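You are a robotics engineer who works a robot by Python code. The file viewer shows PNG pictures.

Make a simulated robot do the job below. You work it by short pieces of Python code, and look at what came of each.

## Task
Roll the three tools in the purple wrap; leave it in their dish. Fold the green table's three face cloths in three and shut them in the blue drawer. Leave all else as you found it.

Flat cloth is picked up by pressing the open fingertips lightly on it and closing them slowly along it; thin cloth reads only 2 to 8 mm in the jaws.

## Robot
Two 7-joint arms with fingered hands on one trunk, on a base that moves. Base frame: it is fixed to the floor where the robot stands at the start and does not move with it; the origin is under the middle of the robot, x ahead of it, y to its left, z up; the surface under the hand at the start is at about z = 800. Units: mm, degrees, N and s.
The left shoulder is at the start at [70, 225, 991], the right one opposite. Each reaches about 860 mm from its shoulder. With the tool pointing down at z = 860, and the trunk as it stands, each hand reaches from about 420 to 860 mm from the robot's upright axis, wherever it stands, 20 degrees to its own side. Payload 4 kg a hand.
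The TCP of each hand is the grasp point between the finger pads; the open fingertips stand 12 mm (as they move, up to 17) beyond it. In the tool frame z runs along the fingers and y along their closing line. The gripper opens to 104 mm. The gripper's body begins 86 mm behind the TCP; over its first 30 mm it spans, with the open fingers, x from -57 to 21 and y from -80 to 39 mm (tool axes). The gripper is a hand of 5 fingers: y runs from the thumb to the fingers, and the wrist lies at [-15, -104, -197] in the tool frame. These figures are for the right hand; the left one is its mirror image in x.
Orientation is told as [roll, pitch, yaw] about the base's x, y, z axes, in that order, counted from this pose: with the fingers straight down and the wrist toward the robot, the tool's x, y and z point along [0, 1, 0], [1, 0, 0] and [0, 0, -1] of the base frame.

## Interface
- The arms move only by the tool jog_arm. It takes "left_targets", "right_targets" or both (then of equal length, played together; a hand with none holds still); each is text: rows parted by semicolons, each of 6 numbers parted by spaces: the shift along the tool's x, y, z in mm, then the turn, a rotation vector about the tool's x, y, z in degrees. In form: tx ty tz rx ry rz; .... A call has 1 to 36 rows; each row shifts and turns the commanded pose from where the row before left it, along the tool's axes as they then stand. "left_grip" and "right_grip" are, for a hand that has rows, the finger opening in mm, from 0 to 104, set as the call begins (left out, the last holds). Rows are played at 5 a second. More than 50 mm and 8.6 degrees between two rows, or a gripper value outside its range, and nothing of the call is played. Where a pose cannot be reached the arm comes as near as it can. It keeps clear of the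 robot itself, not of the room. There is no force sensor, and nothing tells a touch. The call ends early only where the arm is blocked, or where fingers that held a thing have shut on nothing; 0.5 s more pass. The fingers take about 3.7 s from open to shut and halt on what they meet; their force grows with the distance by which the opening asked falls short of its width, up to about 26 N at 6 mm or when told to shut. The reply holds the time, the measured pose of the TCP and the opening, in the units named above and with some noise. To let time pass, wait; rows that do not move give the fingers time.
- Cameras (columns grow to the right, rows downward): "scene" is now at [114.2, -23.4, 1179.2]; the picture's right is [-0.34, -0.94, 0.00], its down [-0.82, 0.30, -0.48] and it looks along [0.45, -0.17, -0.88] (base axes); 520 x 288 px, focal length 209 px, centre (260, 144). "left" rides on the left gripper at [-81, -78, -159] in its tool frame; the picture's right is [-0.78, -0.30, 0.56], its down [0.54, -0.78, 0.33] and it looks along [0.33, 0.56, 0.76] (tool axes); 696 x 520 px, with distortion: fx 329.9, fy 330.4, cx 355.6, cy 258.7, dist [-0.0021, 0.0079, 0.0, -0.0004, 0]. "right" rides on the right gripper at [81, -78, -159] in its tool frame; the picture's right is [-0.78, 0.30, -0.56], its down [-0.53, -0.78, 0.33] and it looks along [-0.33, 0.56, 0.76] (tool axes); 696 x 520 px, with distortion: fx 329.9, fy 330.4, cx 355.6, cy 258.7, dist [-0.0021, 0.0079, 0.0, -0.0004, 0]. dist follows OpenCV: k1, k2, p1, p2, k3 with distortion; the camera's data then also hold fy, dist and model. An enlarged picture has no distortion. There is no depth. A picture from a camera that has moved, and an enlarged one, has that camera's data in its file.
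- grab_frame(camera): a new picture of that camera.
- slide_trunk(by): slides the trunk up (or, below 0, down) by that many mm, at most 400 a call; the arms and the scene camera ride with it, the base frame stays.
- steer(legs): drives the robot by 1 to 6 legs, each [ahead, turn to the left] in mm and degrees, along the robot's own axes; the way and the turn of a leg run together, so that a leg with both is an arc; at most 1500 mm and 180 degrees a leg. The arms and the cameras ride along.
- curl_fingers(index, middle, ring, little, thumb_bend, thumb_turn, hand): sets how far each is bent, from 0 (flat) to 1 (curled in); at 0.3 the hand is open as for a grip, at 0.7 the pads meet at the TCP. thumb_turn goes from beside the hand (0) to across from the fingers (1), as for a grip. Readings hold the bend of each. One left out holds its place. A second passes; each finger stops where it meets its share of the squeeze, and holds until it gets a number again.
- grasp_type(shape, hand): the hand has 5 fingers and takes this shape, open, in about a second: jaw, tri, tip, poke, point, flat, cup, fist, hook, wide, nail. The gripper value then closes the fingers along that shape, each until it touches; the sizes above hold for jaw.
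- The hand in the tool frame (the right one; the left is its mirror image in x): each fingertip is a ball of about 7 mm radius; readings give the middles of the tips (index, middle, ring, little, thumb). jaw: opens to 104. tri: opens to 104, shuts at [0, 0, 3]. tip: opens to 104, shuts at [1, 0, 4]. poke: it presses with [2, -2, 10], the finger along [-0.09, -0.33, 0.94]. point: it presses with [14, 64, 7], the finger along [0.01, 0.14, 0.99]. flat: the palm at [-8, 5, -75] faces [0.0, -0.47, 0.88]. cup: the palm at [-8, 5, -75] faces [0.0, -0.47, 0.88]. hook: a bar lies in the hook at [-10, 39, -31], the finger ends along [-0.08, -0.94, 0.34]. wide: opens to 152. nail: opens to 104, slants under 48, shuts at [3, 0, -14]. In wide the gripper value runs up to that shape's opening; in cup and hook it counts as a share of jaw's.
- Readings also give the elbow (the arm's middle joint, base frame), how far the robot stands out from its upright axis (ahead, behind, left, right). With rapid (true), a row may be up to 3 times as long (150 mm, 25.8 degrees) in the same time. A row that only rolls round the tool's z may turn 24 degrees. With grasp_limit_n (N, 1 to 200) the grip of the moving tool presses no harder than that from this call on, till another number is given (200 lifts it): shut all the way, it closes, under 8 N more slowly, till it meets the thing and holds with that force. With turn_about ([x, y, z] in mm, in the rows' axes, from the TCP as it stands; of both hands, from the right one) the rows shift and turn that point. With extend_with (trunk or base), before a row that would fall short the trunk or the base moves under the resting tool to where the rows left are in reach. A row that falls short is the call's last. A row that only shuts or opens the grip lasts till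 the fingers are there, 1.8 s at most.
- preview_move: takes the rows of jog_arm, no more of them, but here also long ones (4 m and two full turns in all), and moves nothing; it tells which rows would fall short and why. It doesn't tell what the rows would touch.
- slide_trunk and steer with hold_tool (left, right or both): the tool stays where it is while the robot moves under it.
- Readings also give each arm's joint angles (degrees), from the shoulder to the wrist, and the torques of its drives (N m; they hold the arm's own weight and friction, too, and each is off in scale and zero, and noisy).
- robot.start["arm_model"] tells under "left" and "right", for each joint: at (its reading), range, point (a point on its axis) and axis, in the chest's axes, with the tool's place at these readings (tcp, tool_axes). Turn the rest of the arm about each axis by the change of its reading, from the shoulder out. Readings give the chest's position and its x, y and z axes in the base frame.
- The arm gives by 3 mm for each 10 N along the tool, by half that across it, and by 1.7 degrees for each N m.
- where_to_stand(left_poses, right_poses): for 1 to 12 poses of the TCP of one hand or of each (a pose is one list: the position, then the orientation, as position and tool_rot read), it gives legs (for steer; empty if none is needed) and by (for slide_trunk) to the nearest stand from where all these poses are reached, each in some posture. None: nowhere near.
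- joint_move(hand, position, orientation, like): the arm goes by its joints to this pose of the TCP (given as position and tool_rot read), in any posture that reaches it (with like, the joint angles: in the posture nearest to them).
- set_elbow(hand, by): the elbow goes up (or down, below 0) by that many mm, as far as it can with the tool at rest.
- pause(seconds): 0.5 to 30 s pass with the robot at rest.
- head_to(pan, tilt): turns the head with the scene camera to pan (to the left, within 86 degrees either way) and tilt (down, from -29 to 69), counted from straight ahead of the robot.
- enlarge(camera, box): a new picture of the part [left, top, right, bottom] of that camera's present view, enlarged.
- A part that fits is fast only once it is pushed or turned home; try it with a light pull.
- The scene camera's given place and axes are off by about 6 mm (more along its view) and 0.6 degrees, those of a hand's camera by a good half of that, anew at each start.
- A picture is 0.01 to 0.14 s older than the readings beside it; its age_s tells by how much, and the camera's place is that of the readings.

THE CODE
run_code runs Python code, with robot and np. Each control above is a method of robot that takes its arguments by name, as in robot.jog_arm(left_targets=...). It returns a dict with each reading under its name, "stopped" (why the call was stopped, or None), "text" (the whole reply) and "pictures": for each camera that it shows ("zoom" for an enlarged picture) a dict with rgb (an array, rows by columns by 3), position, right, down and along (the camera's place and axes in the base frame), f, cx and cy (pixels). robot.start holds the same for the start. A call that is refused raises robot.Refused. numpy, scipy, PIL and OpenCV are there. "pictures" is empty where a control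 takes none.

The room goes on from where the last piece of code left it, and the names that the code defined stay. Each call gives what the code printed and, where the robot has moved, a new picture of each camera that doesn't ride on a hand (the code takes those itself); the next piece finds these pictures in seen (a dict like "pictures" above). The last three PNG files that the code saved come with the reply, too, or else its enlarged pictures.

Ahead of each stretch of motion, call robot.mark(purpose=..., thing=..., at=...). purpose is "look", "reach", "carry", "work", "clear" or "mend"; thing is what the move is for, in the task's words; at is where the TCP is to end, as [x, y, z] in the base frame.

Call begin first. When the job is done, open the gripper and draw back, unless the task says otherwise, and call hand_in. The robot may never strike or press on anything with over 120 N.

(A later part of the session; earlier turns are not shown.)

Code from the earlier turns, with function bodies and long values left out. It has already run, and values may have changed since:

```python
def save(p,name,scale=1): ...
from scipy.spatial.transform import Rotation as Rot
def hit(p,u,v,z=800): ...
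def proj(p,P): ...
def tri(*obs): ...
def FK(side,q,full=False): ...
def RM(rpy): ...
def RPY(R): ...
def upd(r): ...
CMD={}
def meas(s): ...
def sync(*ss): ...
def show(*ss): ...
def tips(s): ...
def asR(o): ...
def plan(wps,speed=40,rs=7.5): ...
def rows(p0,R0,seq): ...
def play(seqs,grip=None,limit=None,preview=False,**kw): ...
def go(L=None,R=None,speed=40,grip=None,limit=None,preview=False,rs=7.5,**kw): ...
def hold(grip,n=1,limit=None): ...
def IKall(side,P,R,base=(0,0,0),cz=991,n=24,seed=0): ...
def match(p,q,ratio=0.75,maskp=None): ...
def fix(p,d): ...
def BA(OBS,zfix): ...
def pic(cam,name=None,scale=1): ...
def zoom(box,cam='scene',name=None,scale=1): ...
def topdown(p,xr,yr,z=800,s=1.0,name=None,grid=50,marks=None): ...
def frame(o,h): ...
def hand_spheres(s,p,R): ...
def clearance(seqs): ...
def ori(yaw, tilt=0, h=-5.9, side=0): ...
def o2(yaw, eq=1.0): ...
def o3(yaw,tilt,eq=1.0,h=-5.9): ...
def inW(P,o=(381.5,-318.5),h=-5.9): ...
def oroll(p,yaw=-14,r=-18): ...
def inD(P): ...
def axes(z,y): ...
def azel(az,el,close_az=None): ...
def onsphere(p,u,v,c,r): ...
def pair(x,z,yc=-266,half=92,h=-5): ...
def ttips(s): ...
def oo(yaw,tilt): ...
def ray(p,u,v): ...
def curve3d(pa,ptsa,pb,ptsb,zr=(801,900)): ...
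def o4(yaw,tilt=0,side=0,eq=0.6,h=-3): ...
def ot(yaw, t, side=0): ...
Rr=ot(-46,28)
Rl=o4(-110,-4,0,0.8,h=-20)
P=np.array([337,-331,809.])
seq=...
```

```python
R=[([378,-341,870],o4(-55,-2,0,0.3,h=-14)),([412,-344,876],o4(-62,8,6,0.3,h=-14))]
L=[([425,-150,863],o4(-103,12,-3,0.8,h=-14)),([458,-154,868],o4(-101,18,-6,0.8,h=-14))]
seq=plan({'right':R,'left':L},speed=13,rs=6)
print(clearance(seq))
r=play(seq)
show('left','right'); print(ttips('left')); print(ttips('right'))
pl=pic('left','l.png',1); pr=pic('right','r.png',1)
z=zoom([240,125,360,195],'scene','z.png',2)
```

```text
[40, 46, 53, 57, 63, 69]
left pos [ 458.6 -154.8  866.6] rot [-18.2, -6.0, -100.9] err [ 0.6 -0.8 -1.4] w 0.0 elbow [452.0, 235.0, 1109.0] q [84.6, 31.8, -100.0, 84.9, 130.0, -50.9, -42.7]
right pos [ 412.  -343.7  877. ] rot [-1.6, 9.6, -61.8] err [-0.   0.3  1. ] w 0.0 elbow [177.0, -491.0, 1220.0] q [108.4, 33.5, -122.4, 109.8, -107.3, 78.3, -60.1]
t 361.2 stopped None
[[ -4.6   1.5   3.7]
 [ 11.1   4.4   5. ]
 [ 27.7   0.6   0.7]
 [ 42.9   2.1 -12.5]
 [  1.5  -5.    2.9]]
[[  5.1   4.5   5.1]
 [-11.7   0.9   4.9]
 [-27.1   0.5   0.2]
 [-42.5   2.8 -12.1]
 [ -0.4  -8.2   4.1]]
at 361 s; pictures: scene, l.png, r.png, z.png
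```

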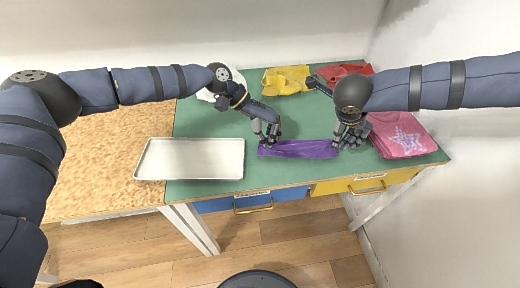

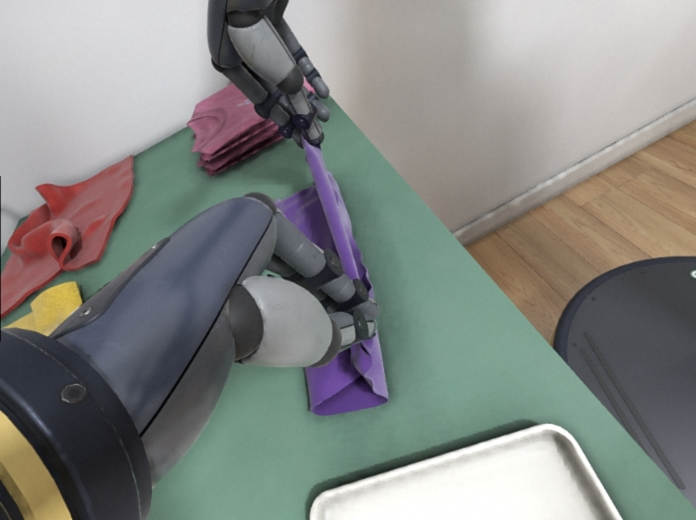

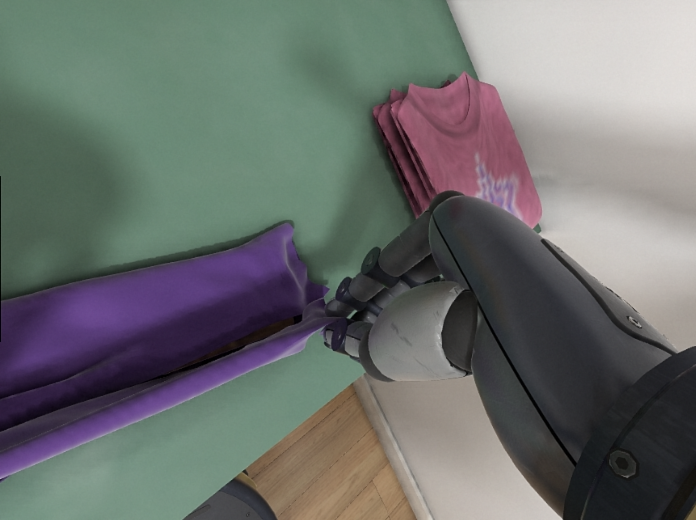

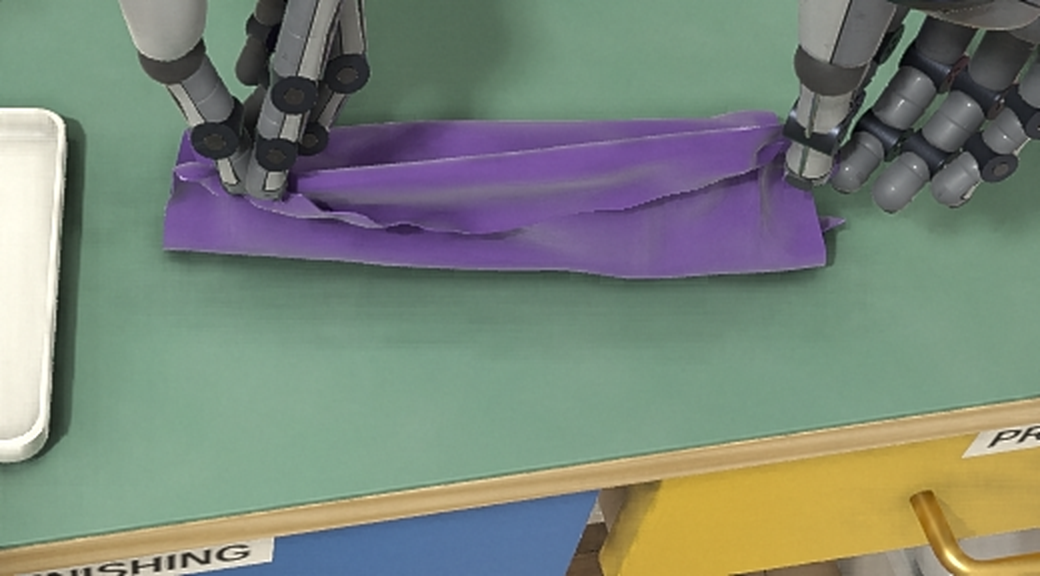

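```python
R=[([443,-348,865],o4(-66,16,10,0.3,h=-14)),([464,-352,840],o4(-70,24,12,0.3,h=-14))]
L=[([490,-157,858],o4(-100,24,-8,0.8,h=-14)),([509,-159,836],o4(-100,28,-8,0.8,h=-14))]
seq=plan({'right':R,'left':L},speed=11,rs=6)
print(clearance(seq))
r=play(seq)
show('left','right'); print(tips('left')); print(tips('right'))
pl=pic('left','l.png',1); pr=pic('right','r.png',1)
z=zoom([240,120,360,190],'scene','z.png',2)
```

```text
[72, 76, 79, 81, 81, 82, 83]
left pos [ 509.9 -159.4  834.7] rot [-28.6, -7.1, -100.2] err [ 0.9 -0.4 -1.3] w 0.0 elbow [448.0, 177.0, 1066.0] q [76.5, 21.4, -93.9, 55.5, 138.4, -69.2, -54.9]
right pos [ 464.5 -351.8  840.5] rot [-13.4, 23.0, -70.3] err [0.5 0.2 0.5] w 0.0 elbow [228.0, -451.0, 1175.0] q [98.2, 23.2, -118.3, 77.6, -88.8, 81.3, -82.8]
t 363.3 stopped None
[[ 503.9 -160.   833.8]
 [ 516.2 -166.2  825.6]
 [ 533.1 -165.9  821. ]
 [ 552.3 -170.2  825.5]
 [ 510.6 -154.9  830.8]]
[[ 468.8 -352.5  832.7]
 [ 452.7 -356.   838.3]
 [ 440.6 -363.4  845.9]
 [ 431.9 -375.2  859.3]
 [ 460.2 -343.7  840.1]]
at 363 s; pictures: scene, l.png, r.png, z.png
```

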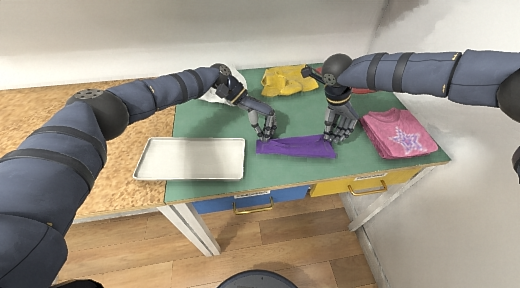

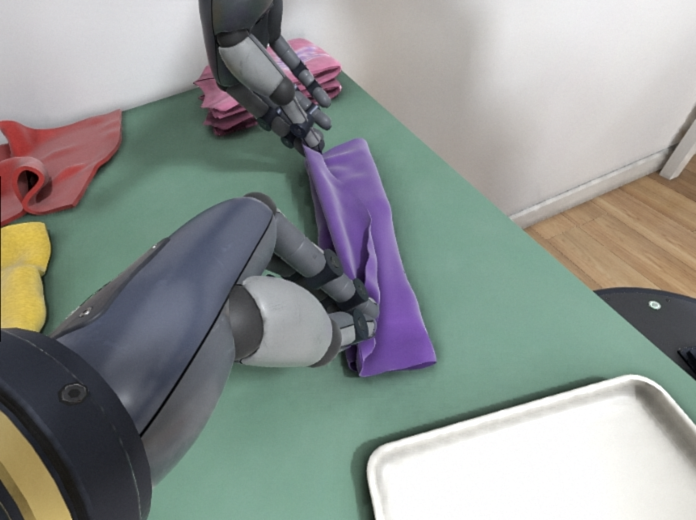

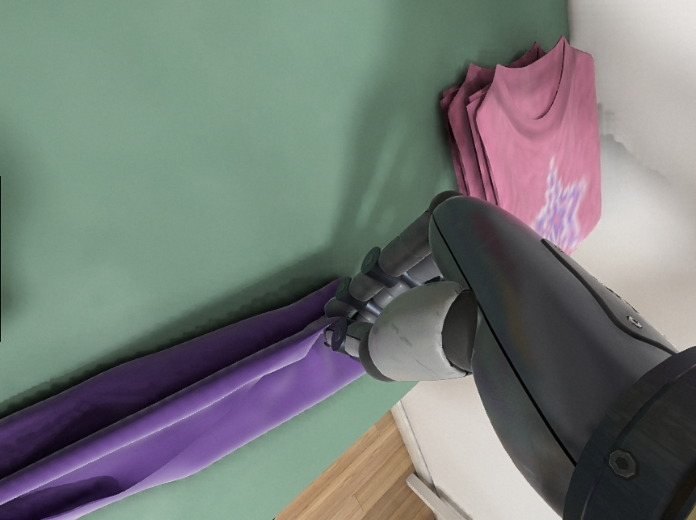

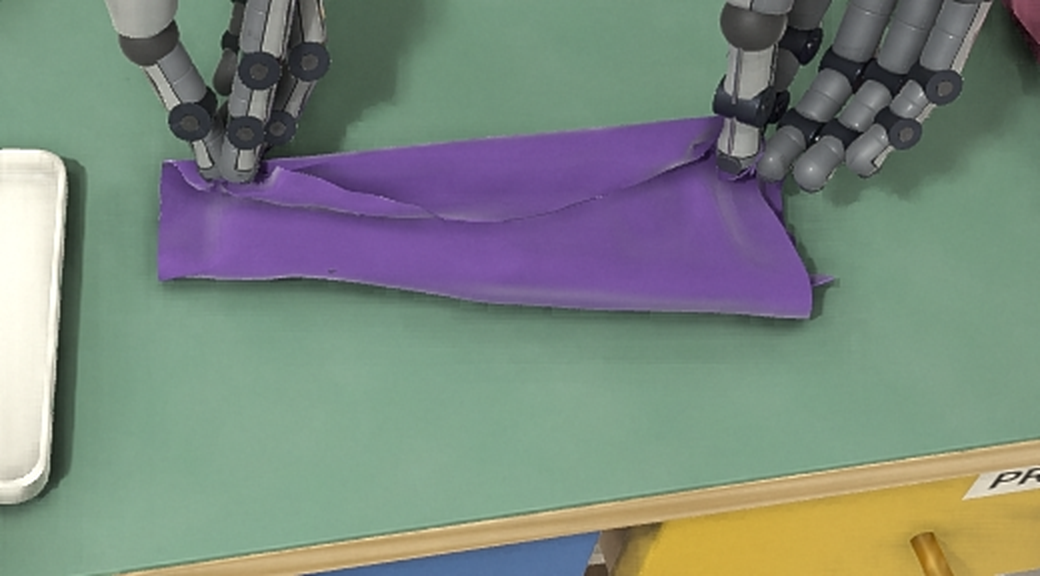

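```python
topdown(z,(360,560),(-420,-100),z=815,s=3.0,name='t3.png',grid=20)
topdown(pr,(360,560),(-420,-100),z=815,s=3.0,name='t2.png',grid=20)
a=zoom([320,230,460,390],'left','zl.png',2)
```

```text
at 363 s; pictures: t3.png, t2.png, zl.png
```

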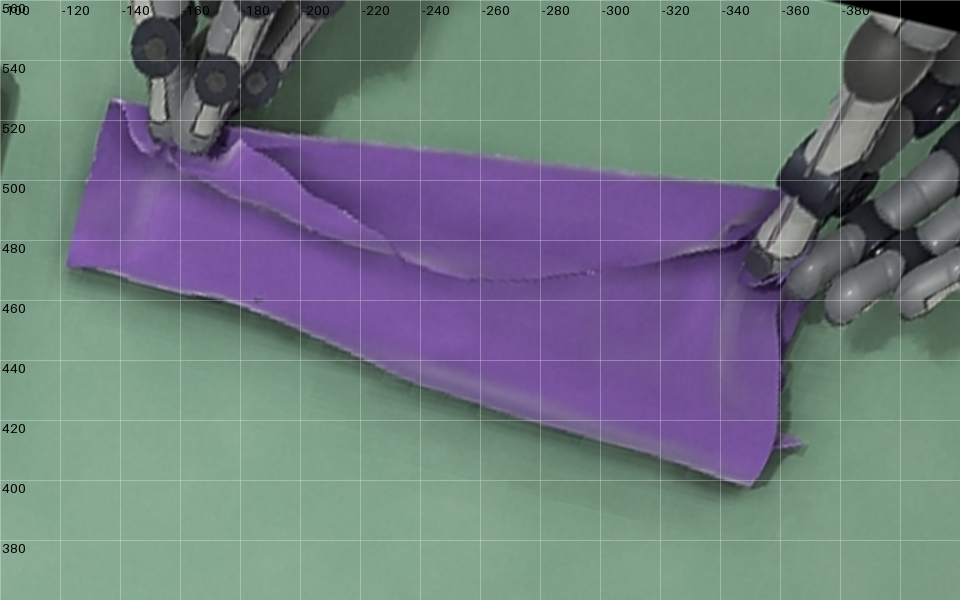

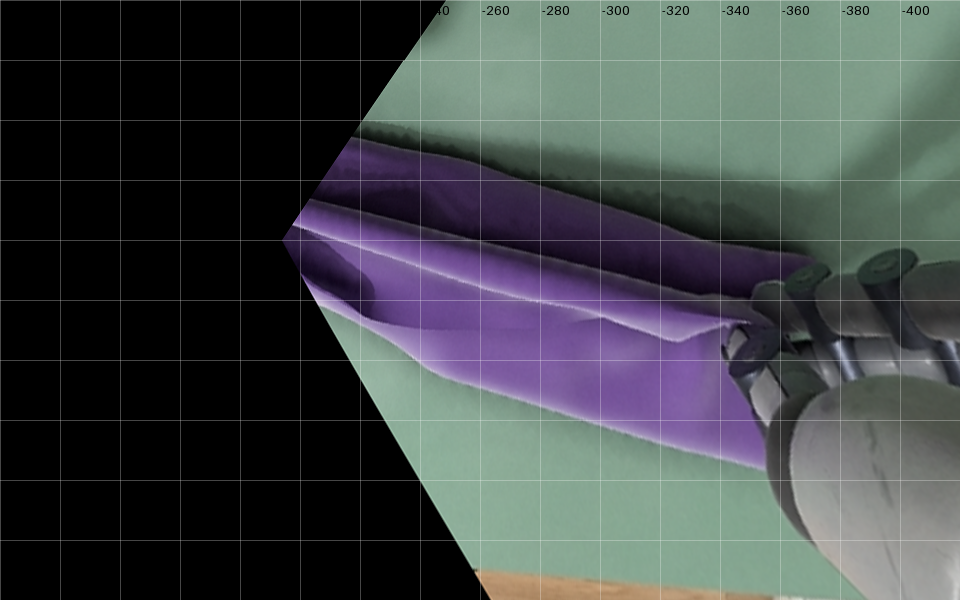

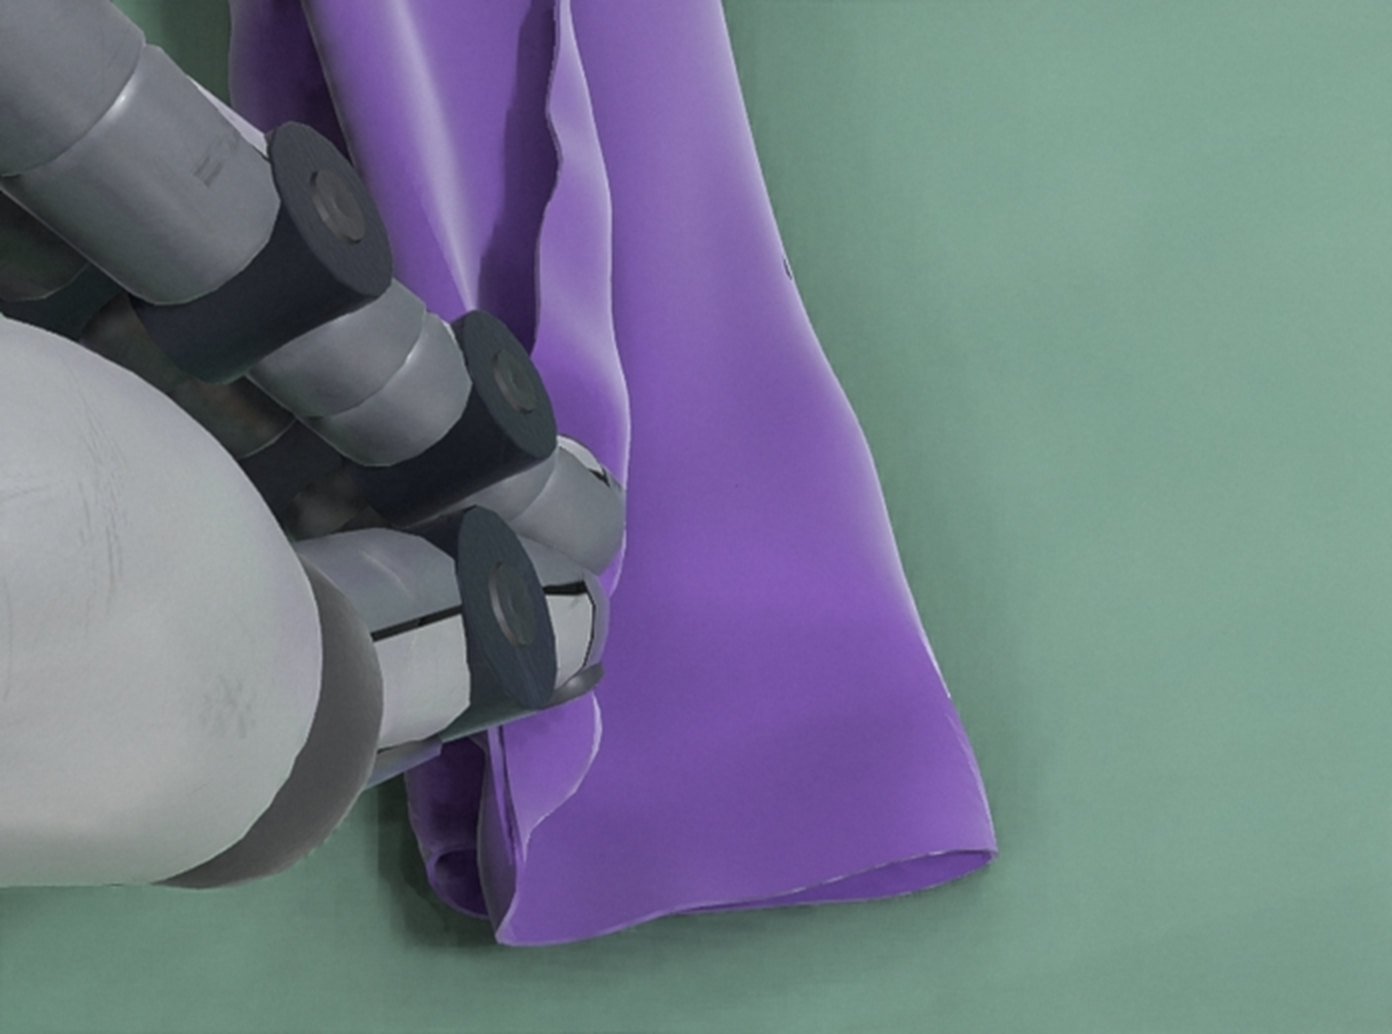

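```python
R=[([480,-354,828],o4(-72,28,14,0.3,h=-14))]
L=[([510,-159,830],o4(-100,28,-8,0.8,h=-14))]
r=play(plan({'right':R,'left':L},speed=6,rs=6))
z=zoom([240,120,360,190],'scene','z0.png',2)
robot.mark(purpose='clear',thing='purple wrap',at=[530,-140,880])
R=[([481,-355,830],o4(-72,28,14,0.3,h=-14)),([488,-362,845],o4(-72,26,14,0.3,h=-14)),([490,-385,880],o4(-72,12,14,0.3,h=-14))]
L=[([511,-159,831],o4(-100,28,-8,0.8,h=-14)),([520,-157,845],o4(-100,26,-8,0.8,h=-14)),([525,-140,882],o4(-98,12,-8,0.8,h=-14))]
r=play(plan({'right':R,'left':L},speed=[0.6,9,20],rs=7),grip={'left':20,'right':20})
show('left','right')
pl=pic('left','l.png',1); pr=pic('right','r.png',1)
z=zoom([240,120,360,190],'scene','z.png',2)
```

```text
left pos [ 526.6 -140.1  881. ] rot [-12.7, -7.7, -98.1] err [ 1.6 -0.1 -1. ] w 18.7 elbow [450.0, 244.0, 1111.0] q [84.5, 33.4, -96.7, 77.2, 129.9, -53.3, -48.8]
right pos [ 489.6 -384.8  880.3] rot [-2.6, 17.7, -71.0] err [-0.4  0.2  0.3] w 22.1 elbow [204.0, -471.0, 1203.0] q [103.7, 28.3, -119.4, 82.1, -93.3, 75.9, -76.2]
t 367.4 stopped None
at 367 s; pictures: scene, l.png, r.png, z.png
```

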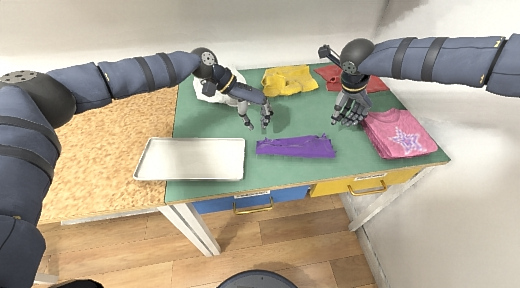

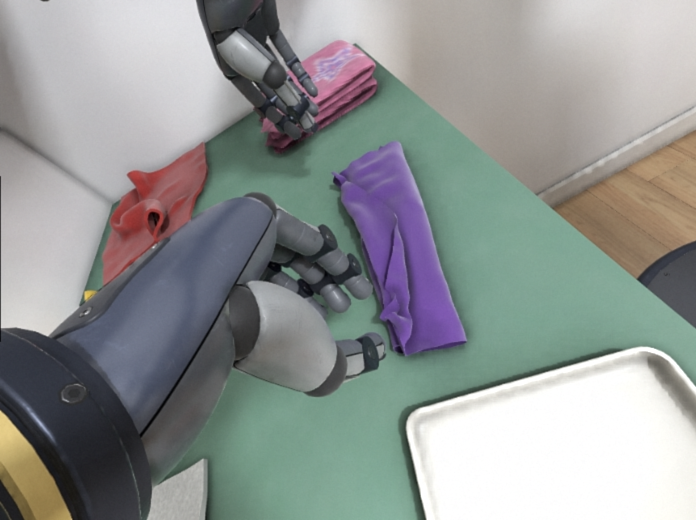

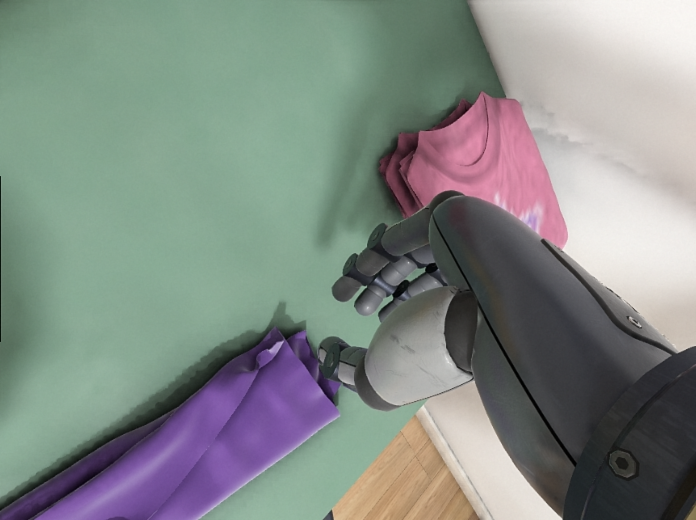

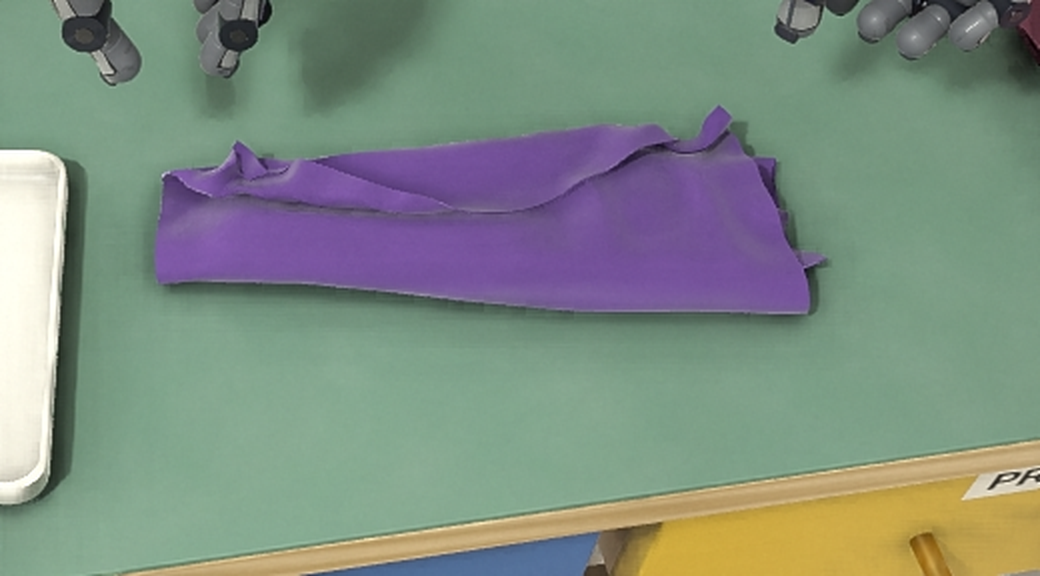

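```python
a=zoom([310,130,500,370],'left','zl.png',2)
b=zoom([130,300,370,520],'right','zr.png',2)
topdown(z,(380,560),(-400,-100),z=818,s=3.5,name='t3.png',grid=20)
```

```text
at 367 s; pictures: zl.png, zr.png, t3.png
```

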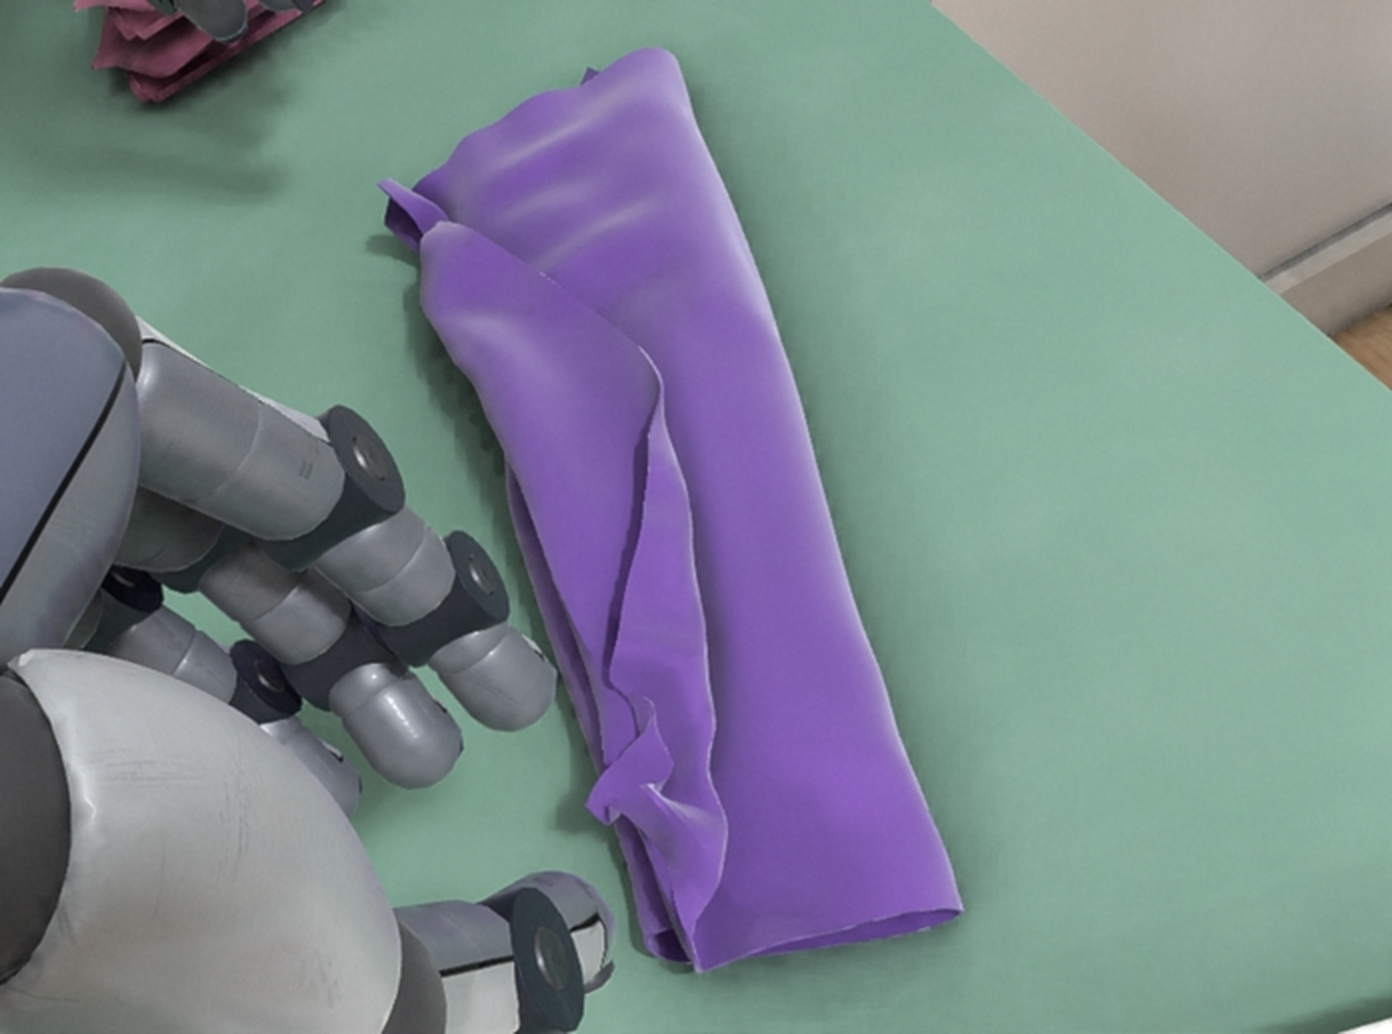

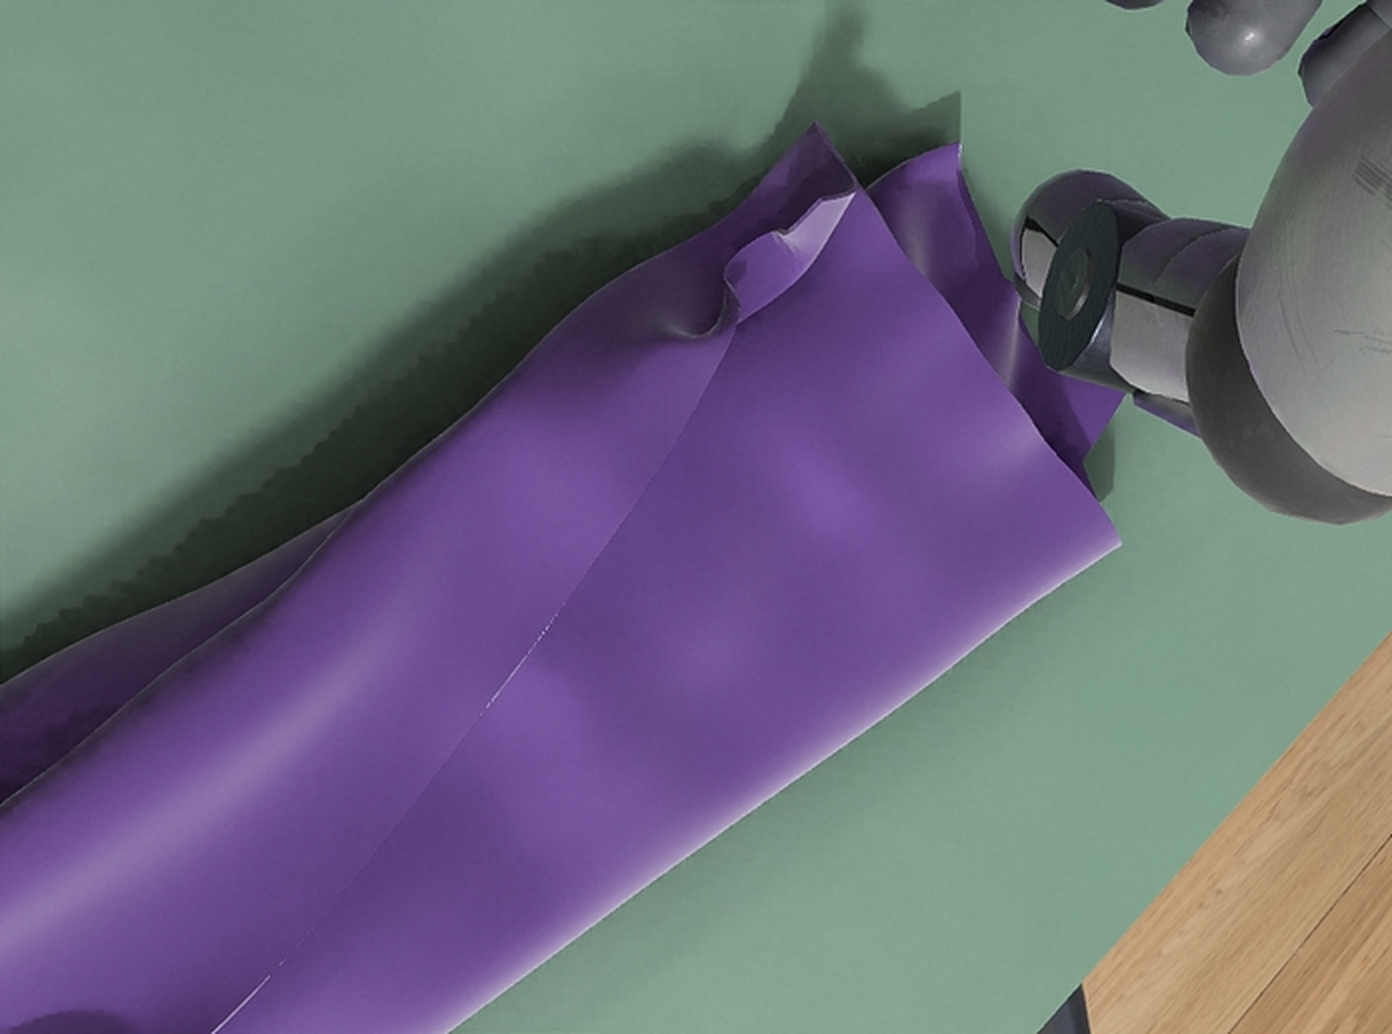

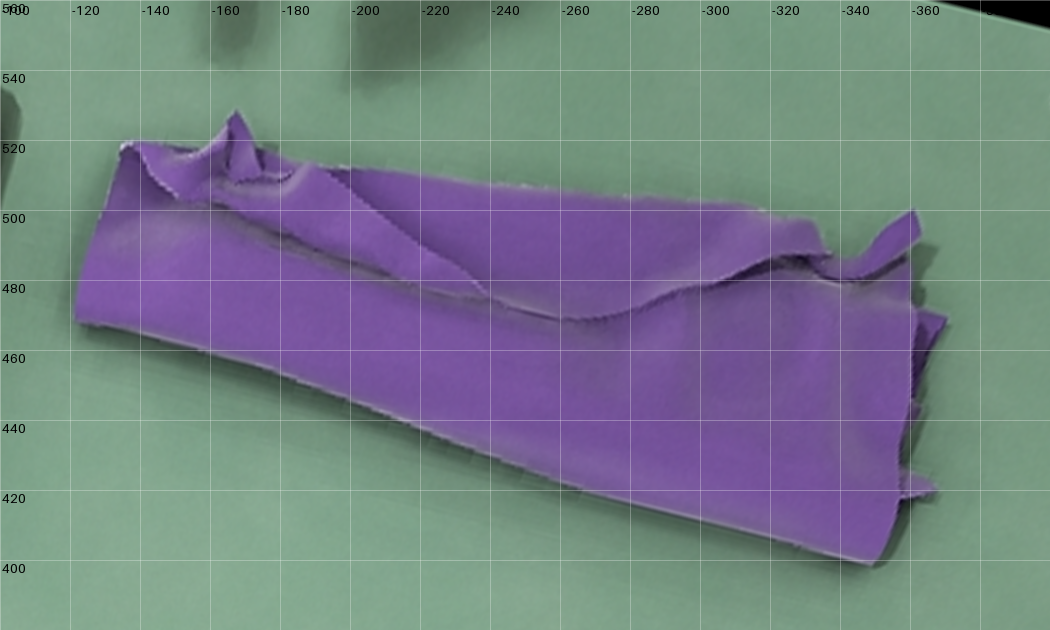

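```python
print('Lc',tri((z,237/2,141/2),(a,588/2,803/2)))
print('Lc2',tri((z,244/2,146/2),(a,605/2,822/2)))
print('L fold1',tri((z,262/2,172/2),(a,668/2,770/2)))
print('L side',tri((z,213/2,195/2),(a,725/2,860/2)))
print('L edge',tri((z,305/2,160/2),(a,612/2,685/2)))
print('L end',tri((z,165/2,175/2),(a,698/2,970/2)))
print('Rc',tri((z,718/2,106/2),(a,380/2,183/2),(b,822/2,200/2)))
print('Rc2',tri((z,731/2,120/2),(a,392/2,180/2),(b,855/2,193/2)))
print('R base',tri((z,680/2,150/2),(b,735/2,320/2)))
print('R fold end',tri((z,733/2,133/2),(b,817/2,123/2)))
print('R near',tri((z,808/2,313/2),(b,1120/2,545/2)))
print('mid edge',tri((z,450/2,209/2),(a,660/2,390/2)))
z1=zoom([255,130,285,150],'scene','z1.png',2)
z2=zoom([305,126,335,146],'scene','z2.png',2)
a1=zoom([375,285,425,345],'left','zl.png',1)
```

```text
Lc (array([ 523.3, -166.5,  824.9]), [0.9, 0.9])
Lc2 (array([ 524.2, -168.2,  817.6]), [1.4, 1.4])
L fold1 (array([ 509.8, -171.3,  817.1]), [2.0, 2.0])
L side (array([ 509.2, -152.3,  810.6]), [0.7, 0.7])
L edge (array([ 509.8, -189.5,  820.8]), [0.6, 0.6])
L end (array([ 522.4, -136.5,  812.3]), [0.2, 0.2])
Rc (array([ 491.6, -353.7,  831. ]), [1.4, 1.8, 0.8])
Rc2 (array([ 487.7, -358.5,  826.3]), [1.8, 2.5, 1.0])
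R base (array([ 482.1, -335.9,  818.1]), [0.1, 0.1])
R fold end (array([ 492.3, -364.1,  808.9]), [1.7, 1.7])
R near (array([ 404.4, -356.3,  807.6]), [0.5, 0.5])
mid edge (array([ 468.7, -235. ,  830.3]), [1.9, 1.9])
at 367 s; pictures: z1.png, z2.png, zl.png
```

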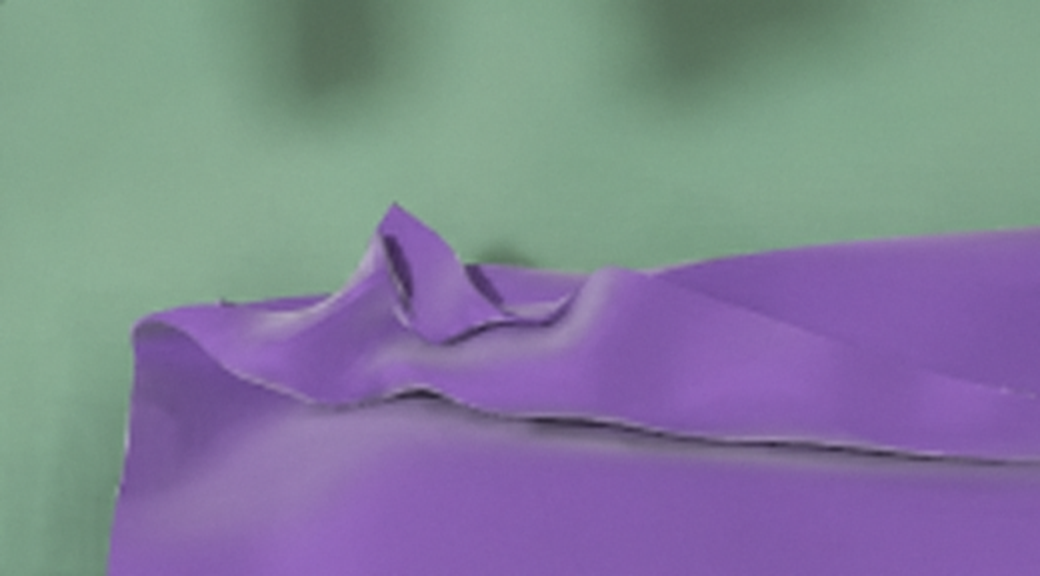

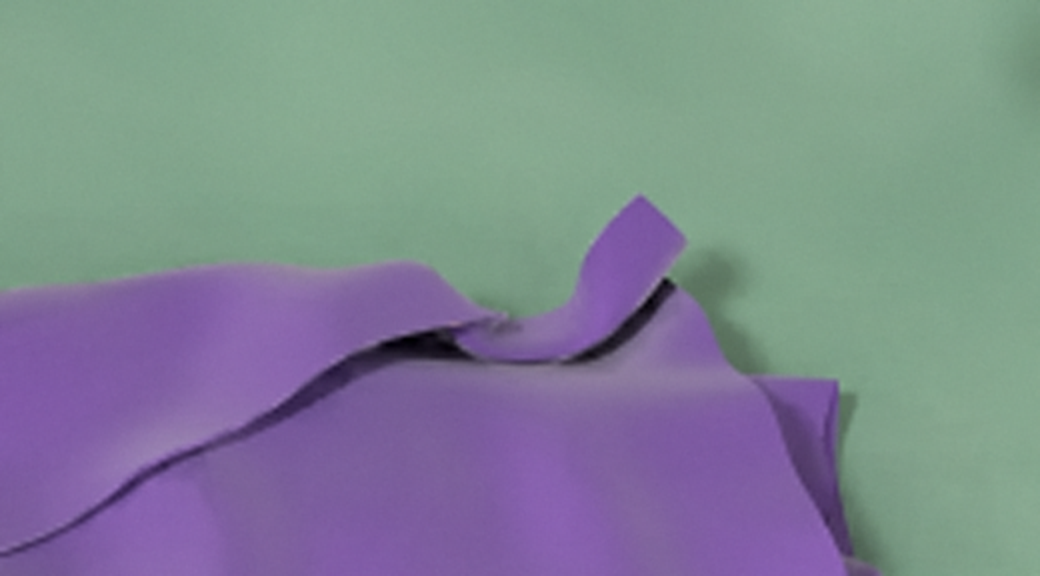

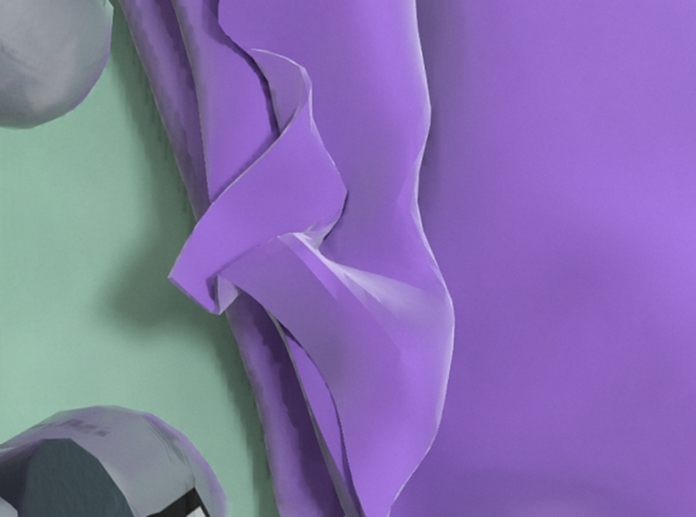

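```python
robot.mark(purpose='reach',thing='purple wrap last strip',at=[518,-166,826])
Rl=o2(-100,0.6); Rr=o4(-25,0,6,0.3,h=-14)
seq=plan({'left':[([518,-166,848],Rl),([518,-165.5,826],Rl)],'right':[([487,-349,852],Rr),([487,-349,828],Rr)]},speed=[20,9],rs=8)
print(clearance(seq))
r=play(seq)
show('left','right'); print(tips('left')); print(tips('right'))
a1=zoom([290,240,430,380],'left','zl.png',1)
b=zoom([270,240,410,380],'right','zr.png',1)
z=zoom([240,120,360,190],'scene','z.png',2)
```

```text
[110, 91, 78, 71, 70, 74, 76, 75, 75]
left pos [ 518.6 -166.2  824.8] rot [-0.2, -0.8, -100.3] err [ 0.6 -0.7 -1.2] w 18.9 elbow [455.0, 214.0, 1118.0] q [86.5, 28.1, -106.3, 82.3, 114.4, -39.8, -40.8]
right pos [ 487.1 -348.6  830.5] rot [5.9, 0.7, -25.1] err [0.1 0.4 2.5] w 22.3 elbow [168.0, -507.0, 1177.0] q [99.8, 37.3, -124.3, 102.6, -131.1, 49.3, -84.5]
t 369.7 stopped None
[[ 509.9 -181.9  820.4]
 [ 527.  -185.6  820.5]
 [ 542.5 -188.2  824.7]
 [ 557.8 -192.5  838.4]
 [ 522.3 -146.8  821.7]]
[[ 505.4 -350.6  826.5]
 [ 497.8 -365.3  825. ]
 [ 491.2 -382.2  827.9]
 [ 486.2 -395.5  838.9]
 [ 470.9 -340.6  828.9]]
at 370 s; pictures: scene, zl.png, zr.png, z.png
```

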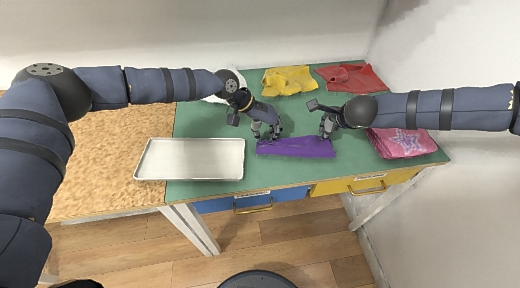

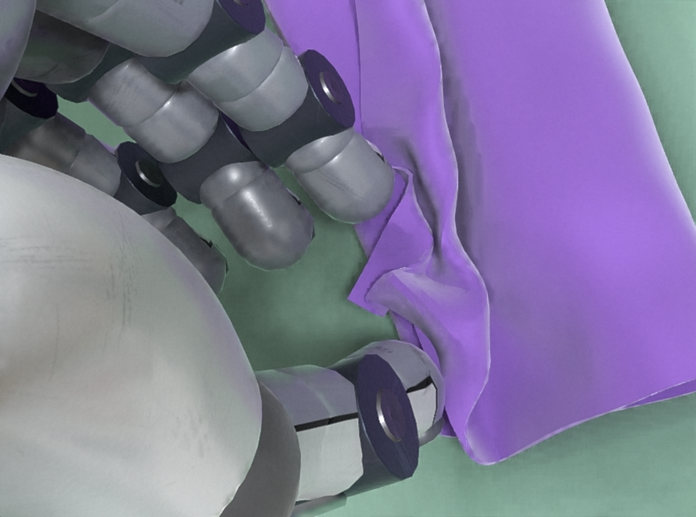

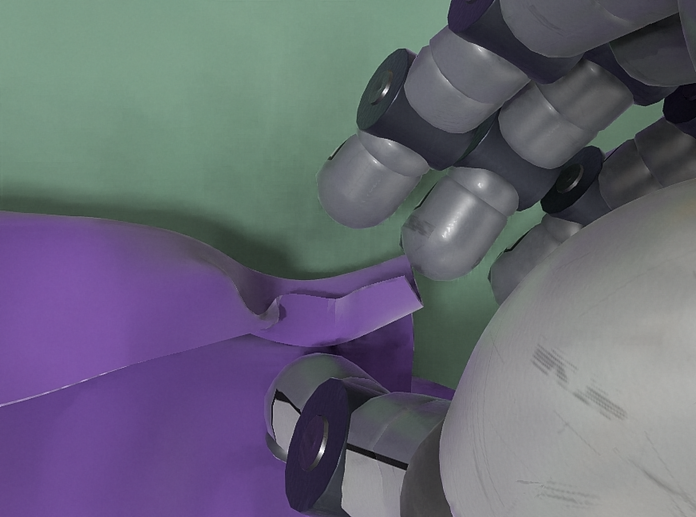

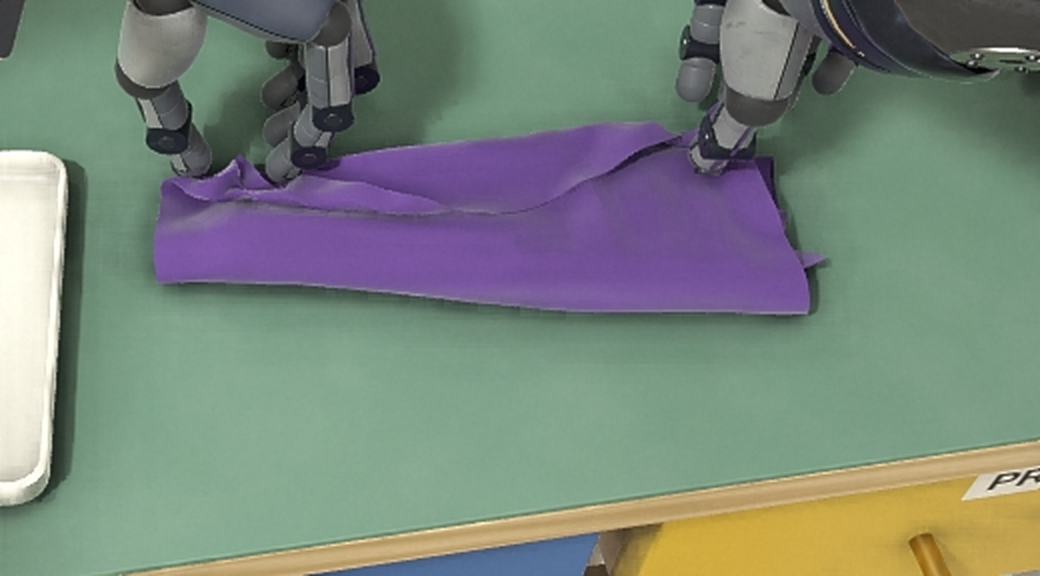

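```python
pR=np.array([488,-349.5,831.8]); pL=np.array([518,-165.5,826.])
seq={'right':[(pR,Rr)]*3+[(pR+[0,0,-1.5],Rr)]+[(pR+[0,0,-3],Rr)]*4,'left':[(pL,Rl)]*8}
r=play(seq,grip={'left':0,'right':0},limit=14)
show('left','right'); print(ttips('left')); print(ttips('right'))
robot.mark(purpose='work',thing='purple wrap last strip',at=[540,-152,828])
seq=plan({'left':[([526,-160,833],Rl),([540,-152,830],o4(-100,10,0,0.6,h=-14))],'right':[([495,-354,835],Rr),([505,-360,831],o4(-25,10,6,0.3,h=-14))]},speed=6,rs=6)
r=play(seq)
print(ttips('left')); print(ttips('right'))
pl=pic('left','l.png',1); pr=pic('right','r.png',1)
z=zoom([240,115,360,185],'scene','z.png',2)
```

```text
STOPPED stopped in row 5 (right hand): the held thing left the tool; the commanded pose is now the measured one
left pos [ 519.2 -166.5  824.2] rot [-0.2, -0.7, -100.3] err [0. 0. 0.] w 0.0 elbow [455.0, 214.0, 1118.0] q [86.5, 28.1, -106.4, 82.3, 114.3, -39.7, -40.7]
right pos [ 488.5 -349.6  830.6] rot [5.9, 0.8, -25.1] err [0. 0. 0.] w 0.0 elbow [168.0, -507.0, 1177.0] q [99.8, 37.3, -124.2, 102.4, -130.8, 49.3, -84.7]
t 370.9 stopped stopped in row 5 (right hand): the held thing left the tool; the commanded pose is now the measured one
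[[ -6.9   4.    4.9]
 [ 11.    1.3   5. ]
 [ 27.9   0.1  -0.6]
 [ 42.4   4.3 -11.5]
 [ -0.2  -4.4   4. ]]
[[  5.5   6.9   3.9]
 [-10.9   7.    4.6]
 [-29.3   3.1   1. ]
 [-42.3   4.3 -11.6]
 [ -0.   -4.4   3.6]]
[[ -7.    1.3   3.6]
 [ 12.3   4.6   4.5]
 [ 27.8   3.5  -0.1]
 [ 43.3   5.5 -12.5]
 [  3.2  -1.1   1.4]]
[[  7.    2.8   3.8]
 [-11.    2.6   4.9]
 [-29.3   3.1   1.1]
 [-43.    5.4 -12.2]
 [ -1.7   1.    1.4]]
at 373 s; pictures: scene, l.png, r.png, z.png
```

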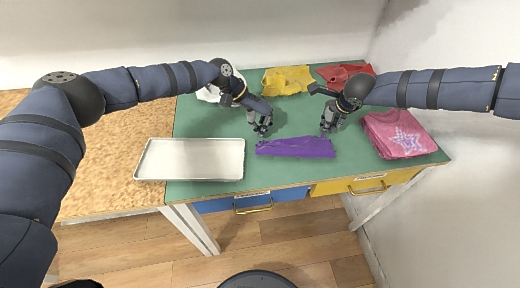

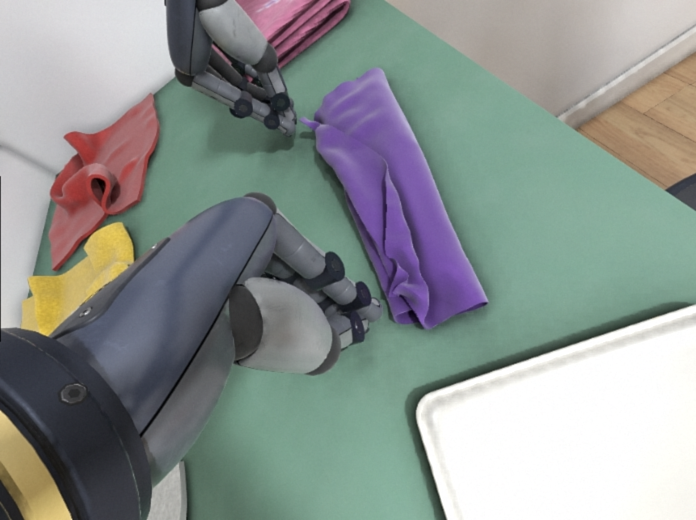

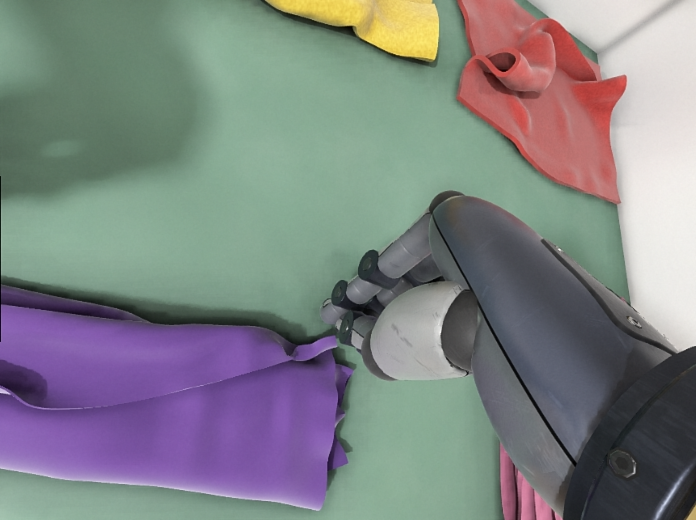

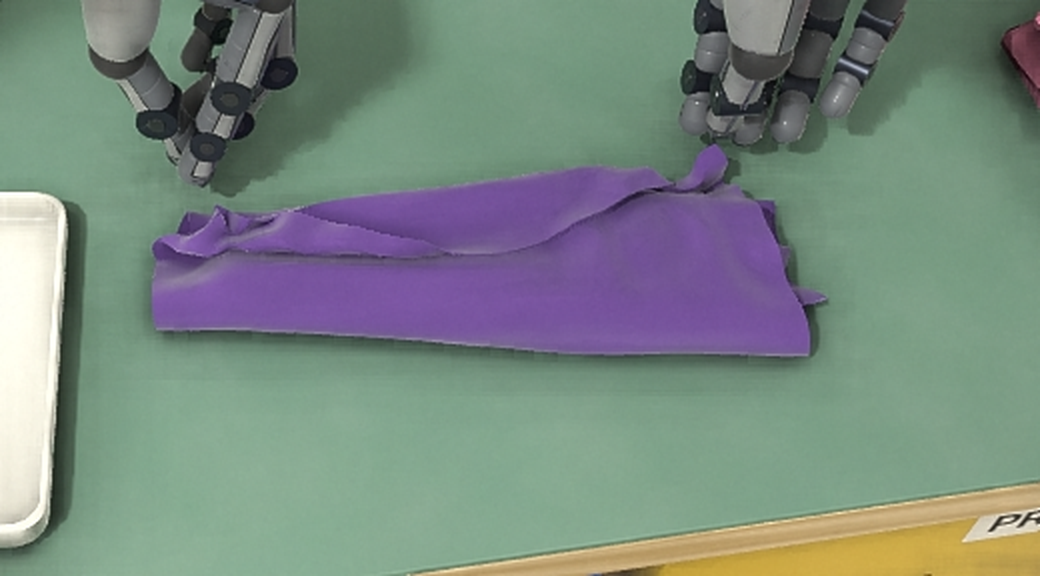

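```python
z1=zoom([255,130,285,150],'scene','z1.png',2)
a1=zoom([370,255,445,335],'left','zl.png',1)
z2=zoom([305,126,335,146],'scene','z2.png',1)
b=zoom([270,310,370,390],'right','zr.png',1)
```

```text
at 373 s; pictures: zl.png, z2.png, zr.png
```

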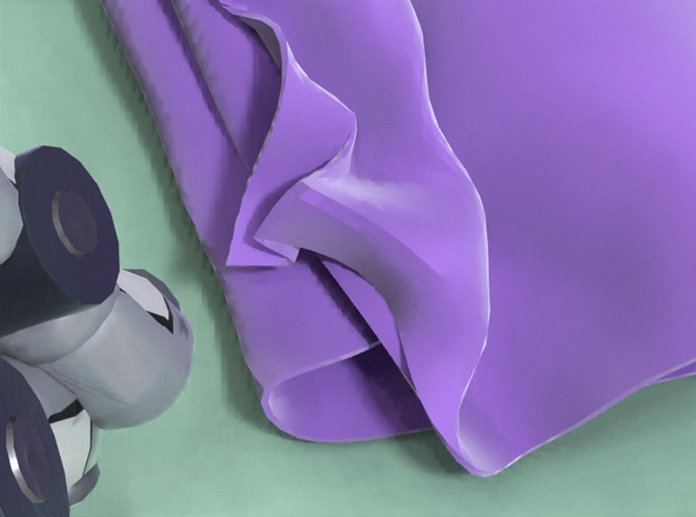

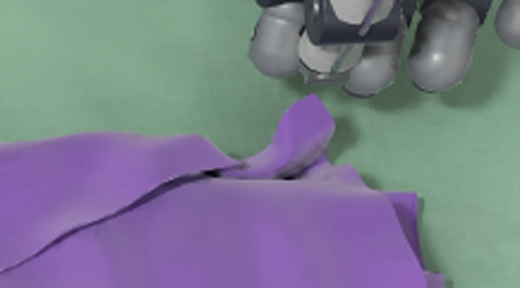

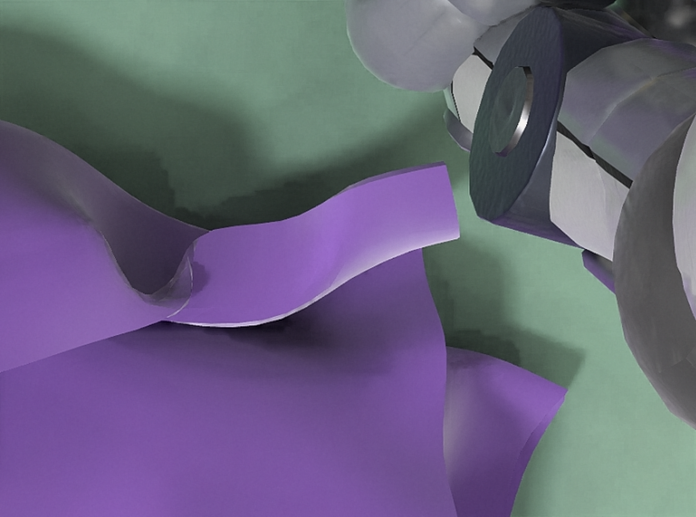

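```python
z1=zoom([270,132,310,156],'scene','z1.png',2)
a1=zoom([335,125,455,285],'left','zl.png',2)
b=zoom([0,270,200,490],'right','zr.png',1)
```

```text
at 373 s; pictures: z1.png, zl.png, zr.png
```

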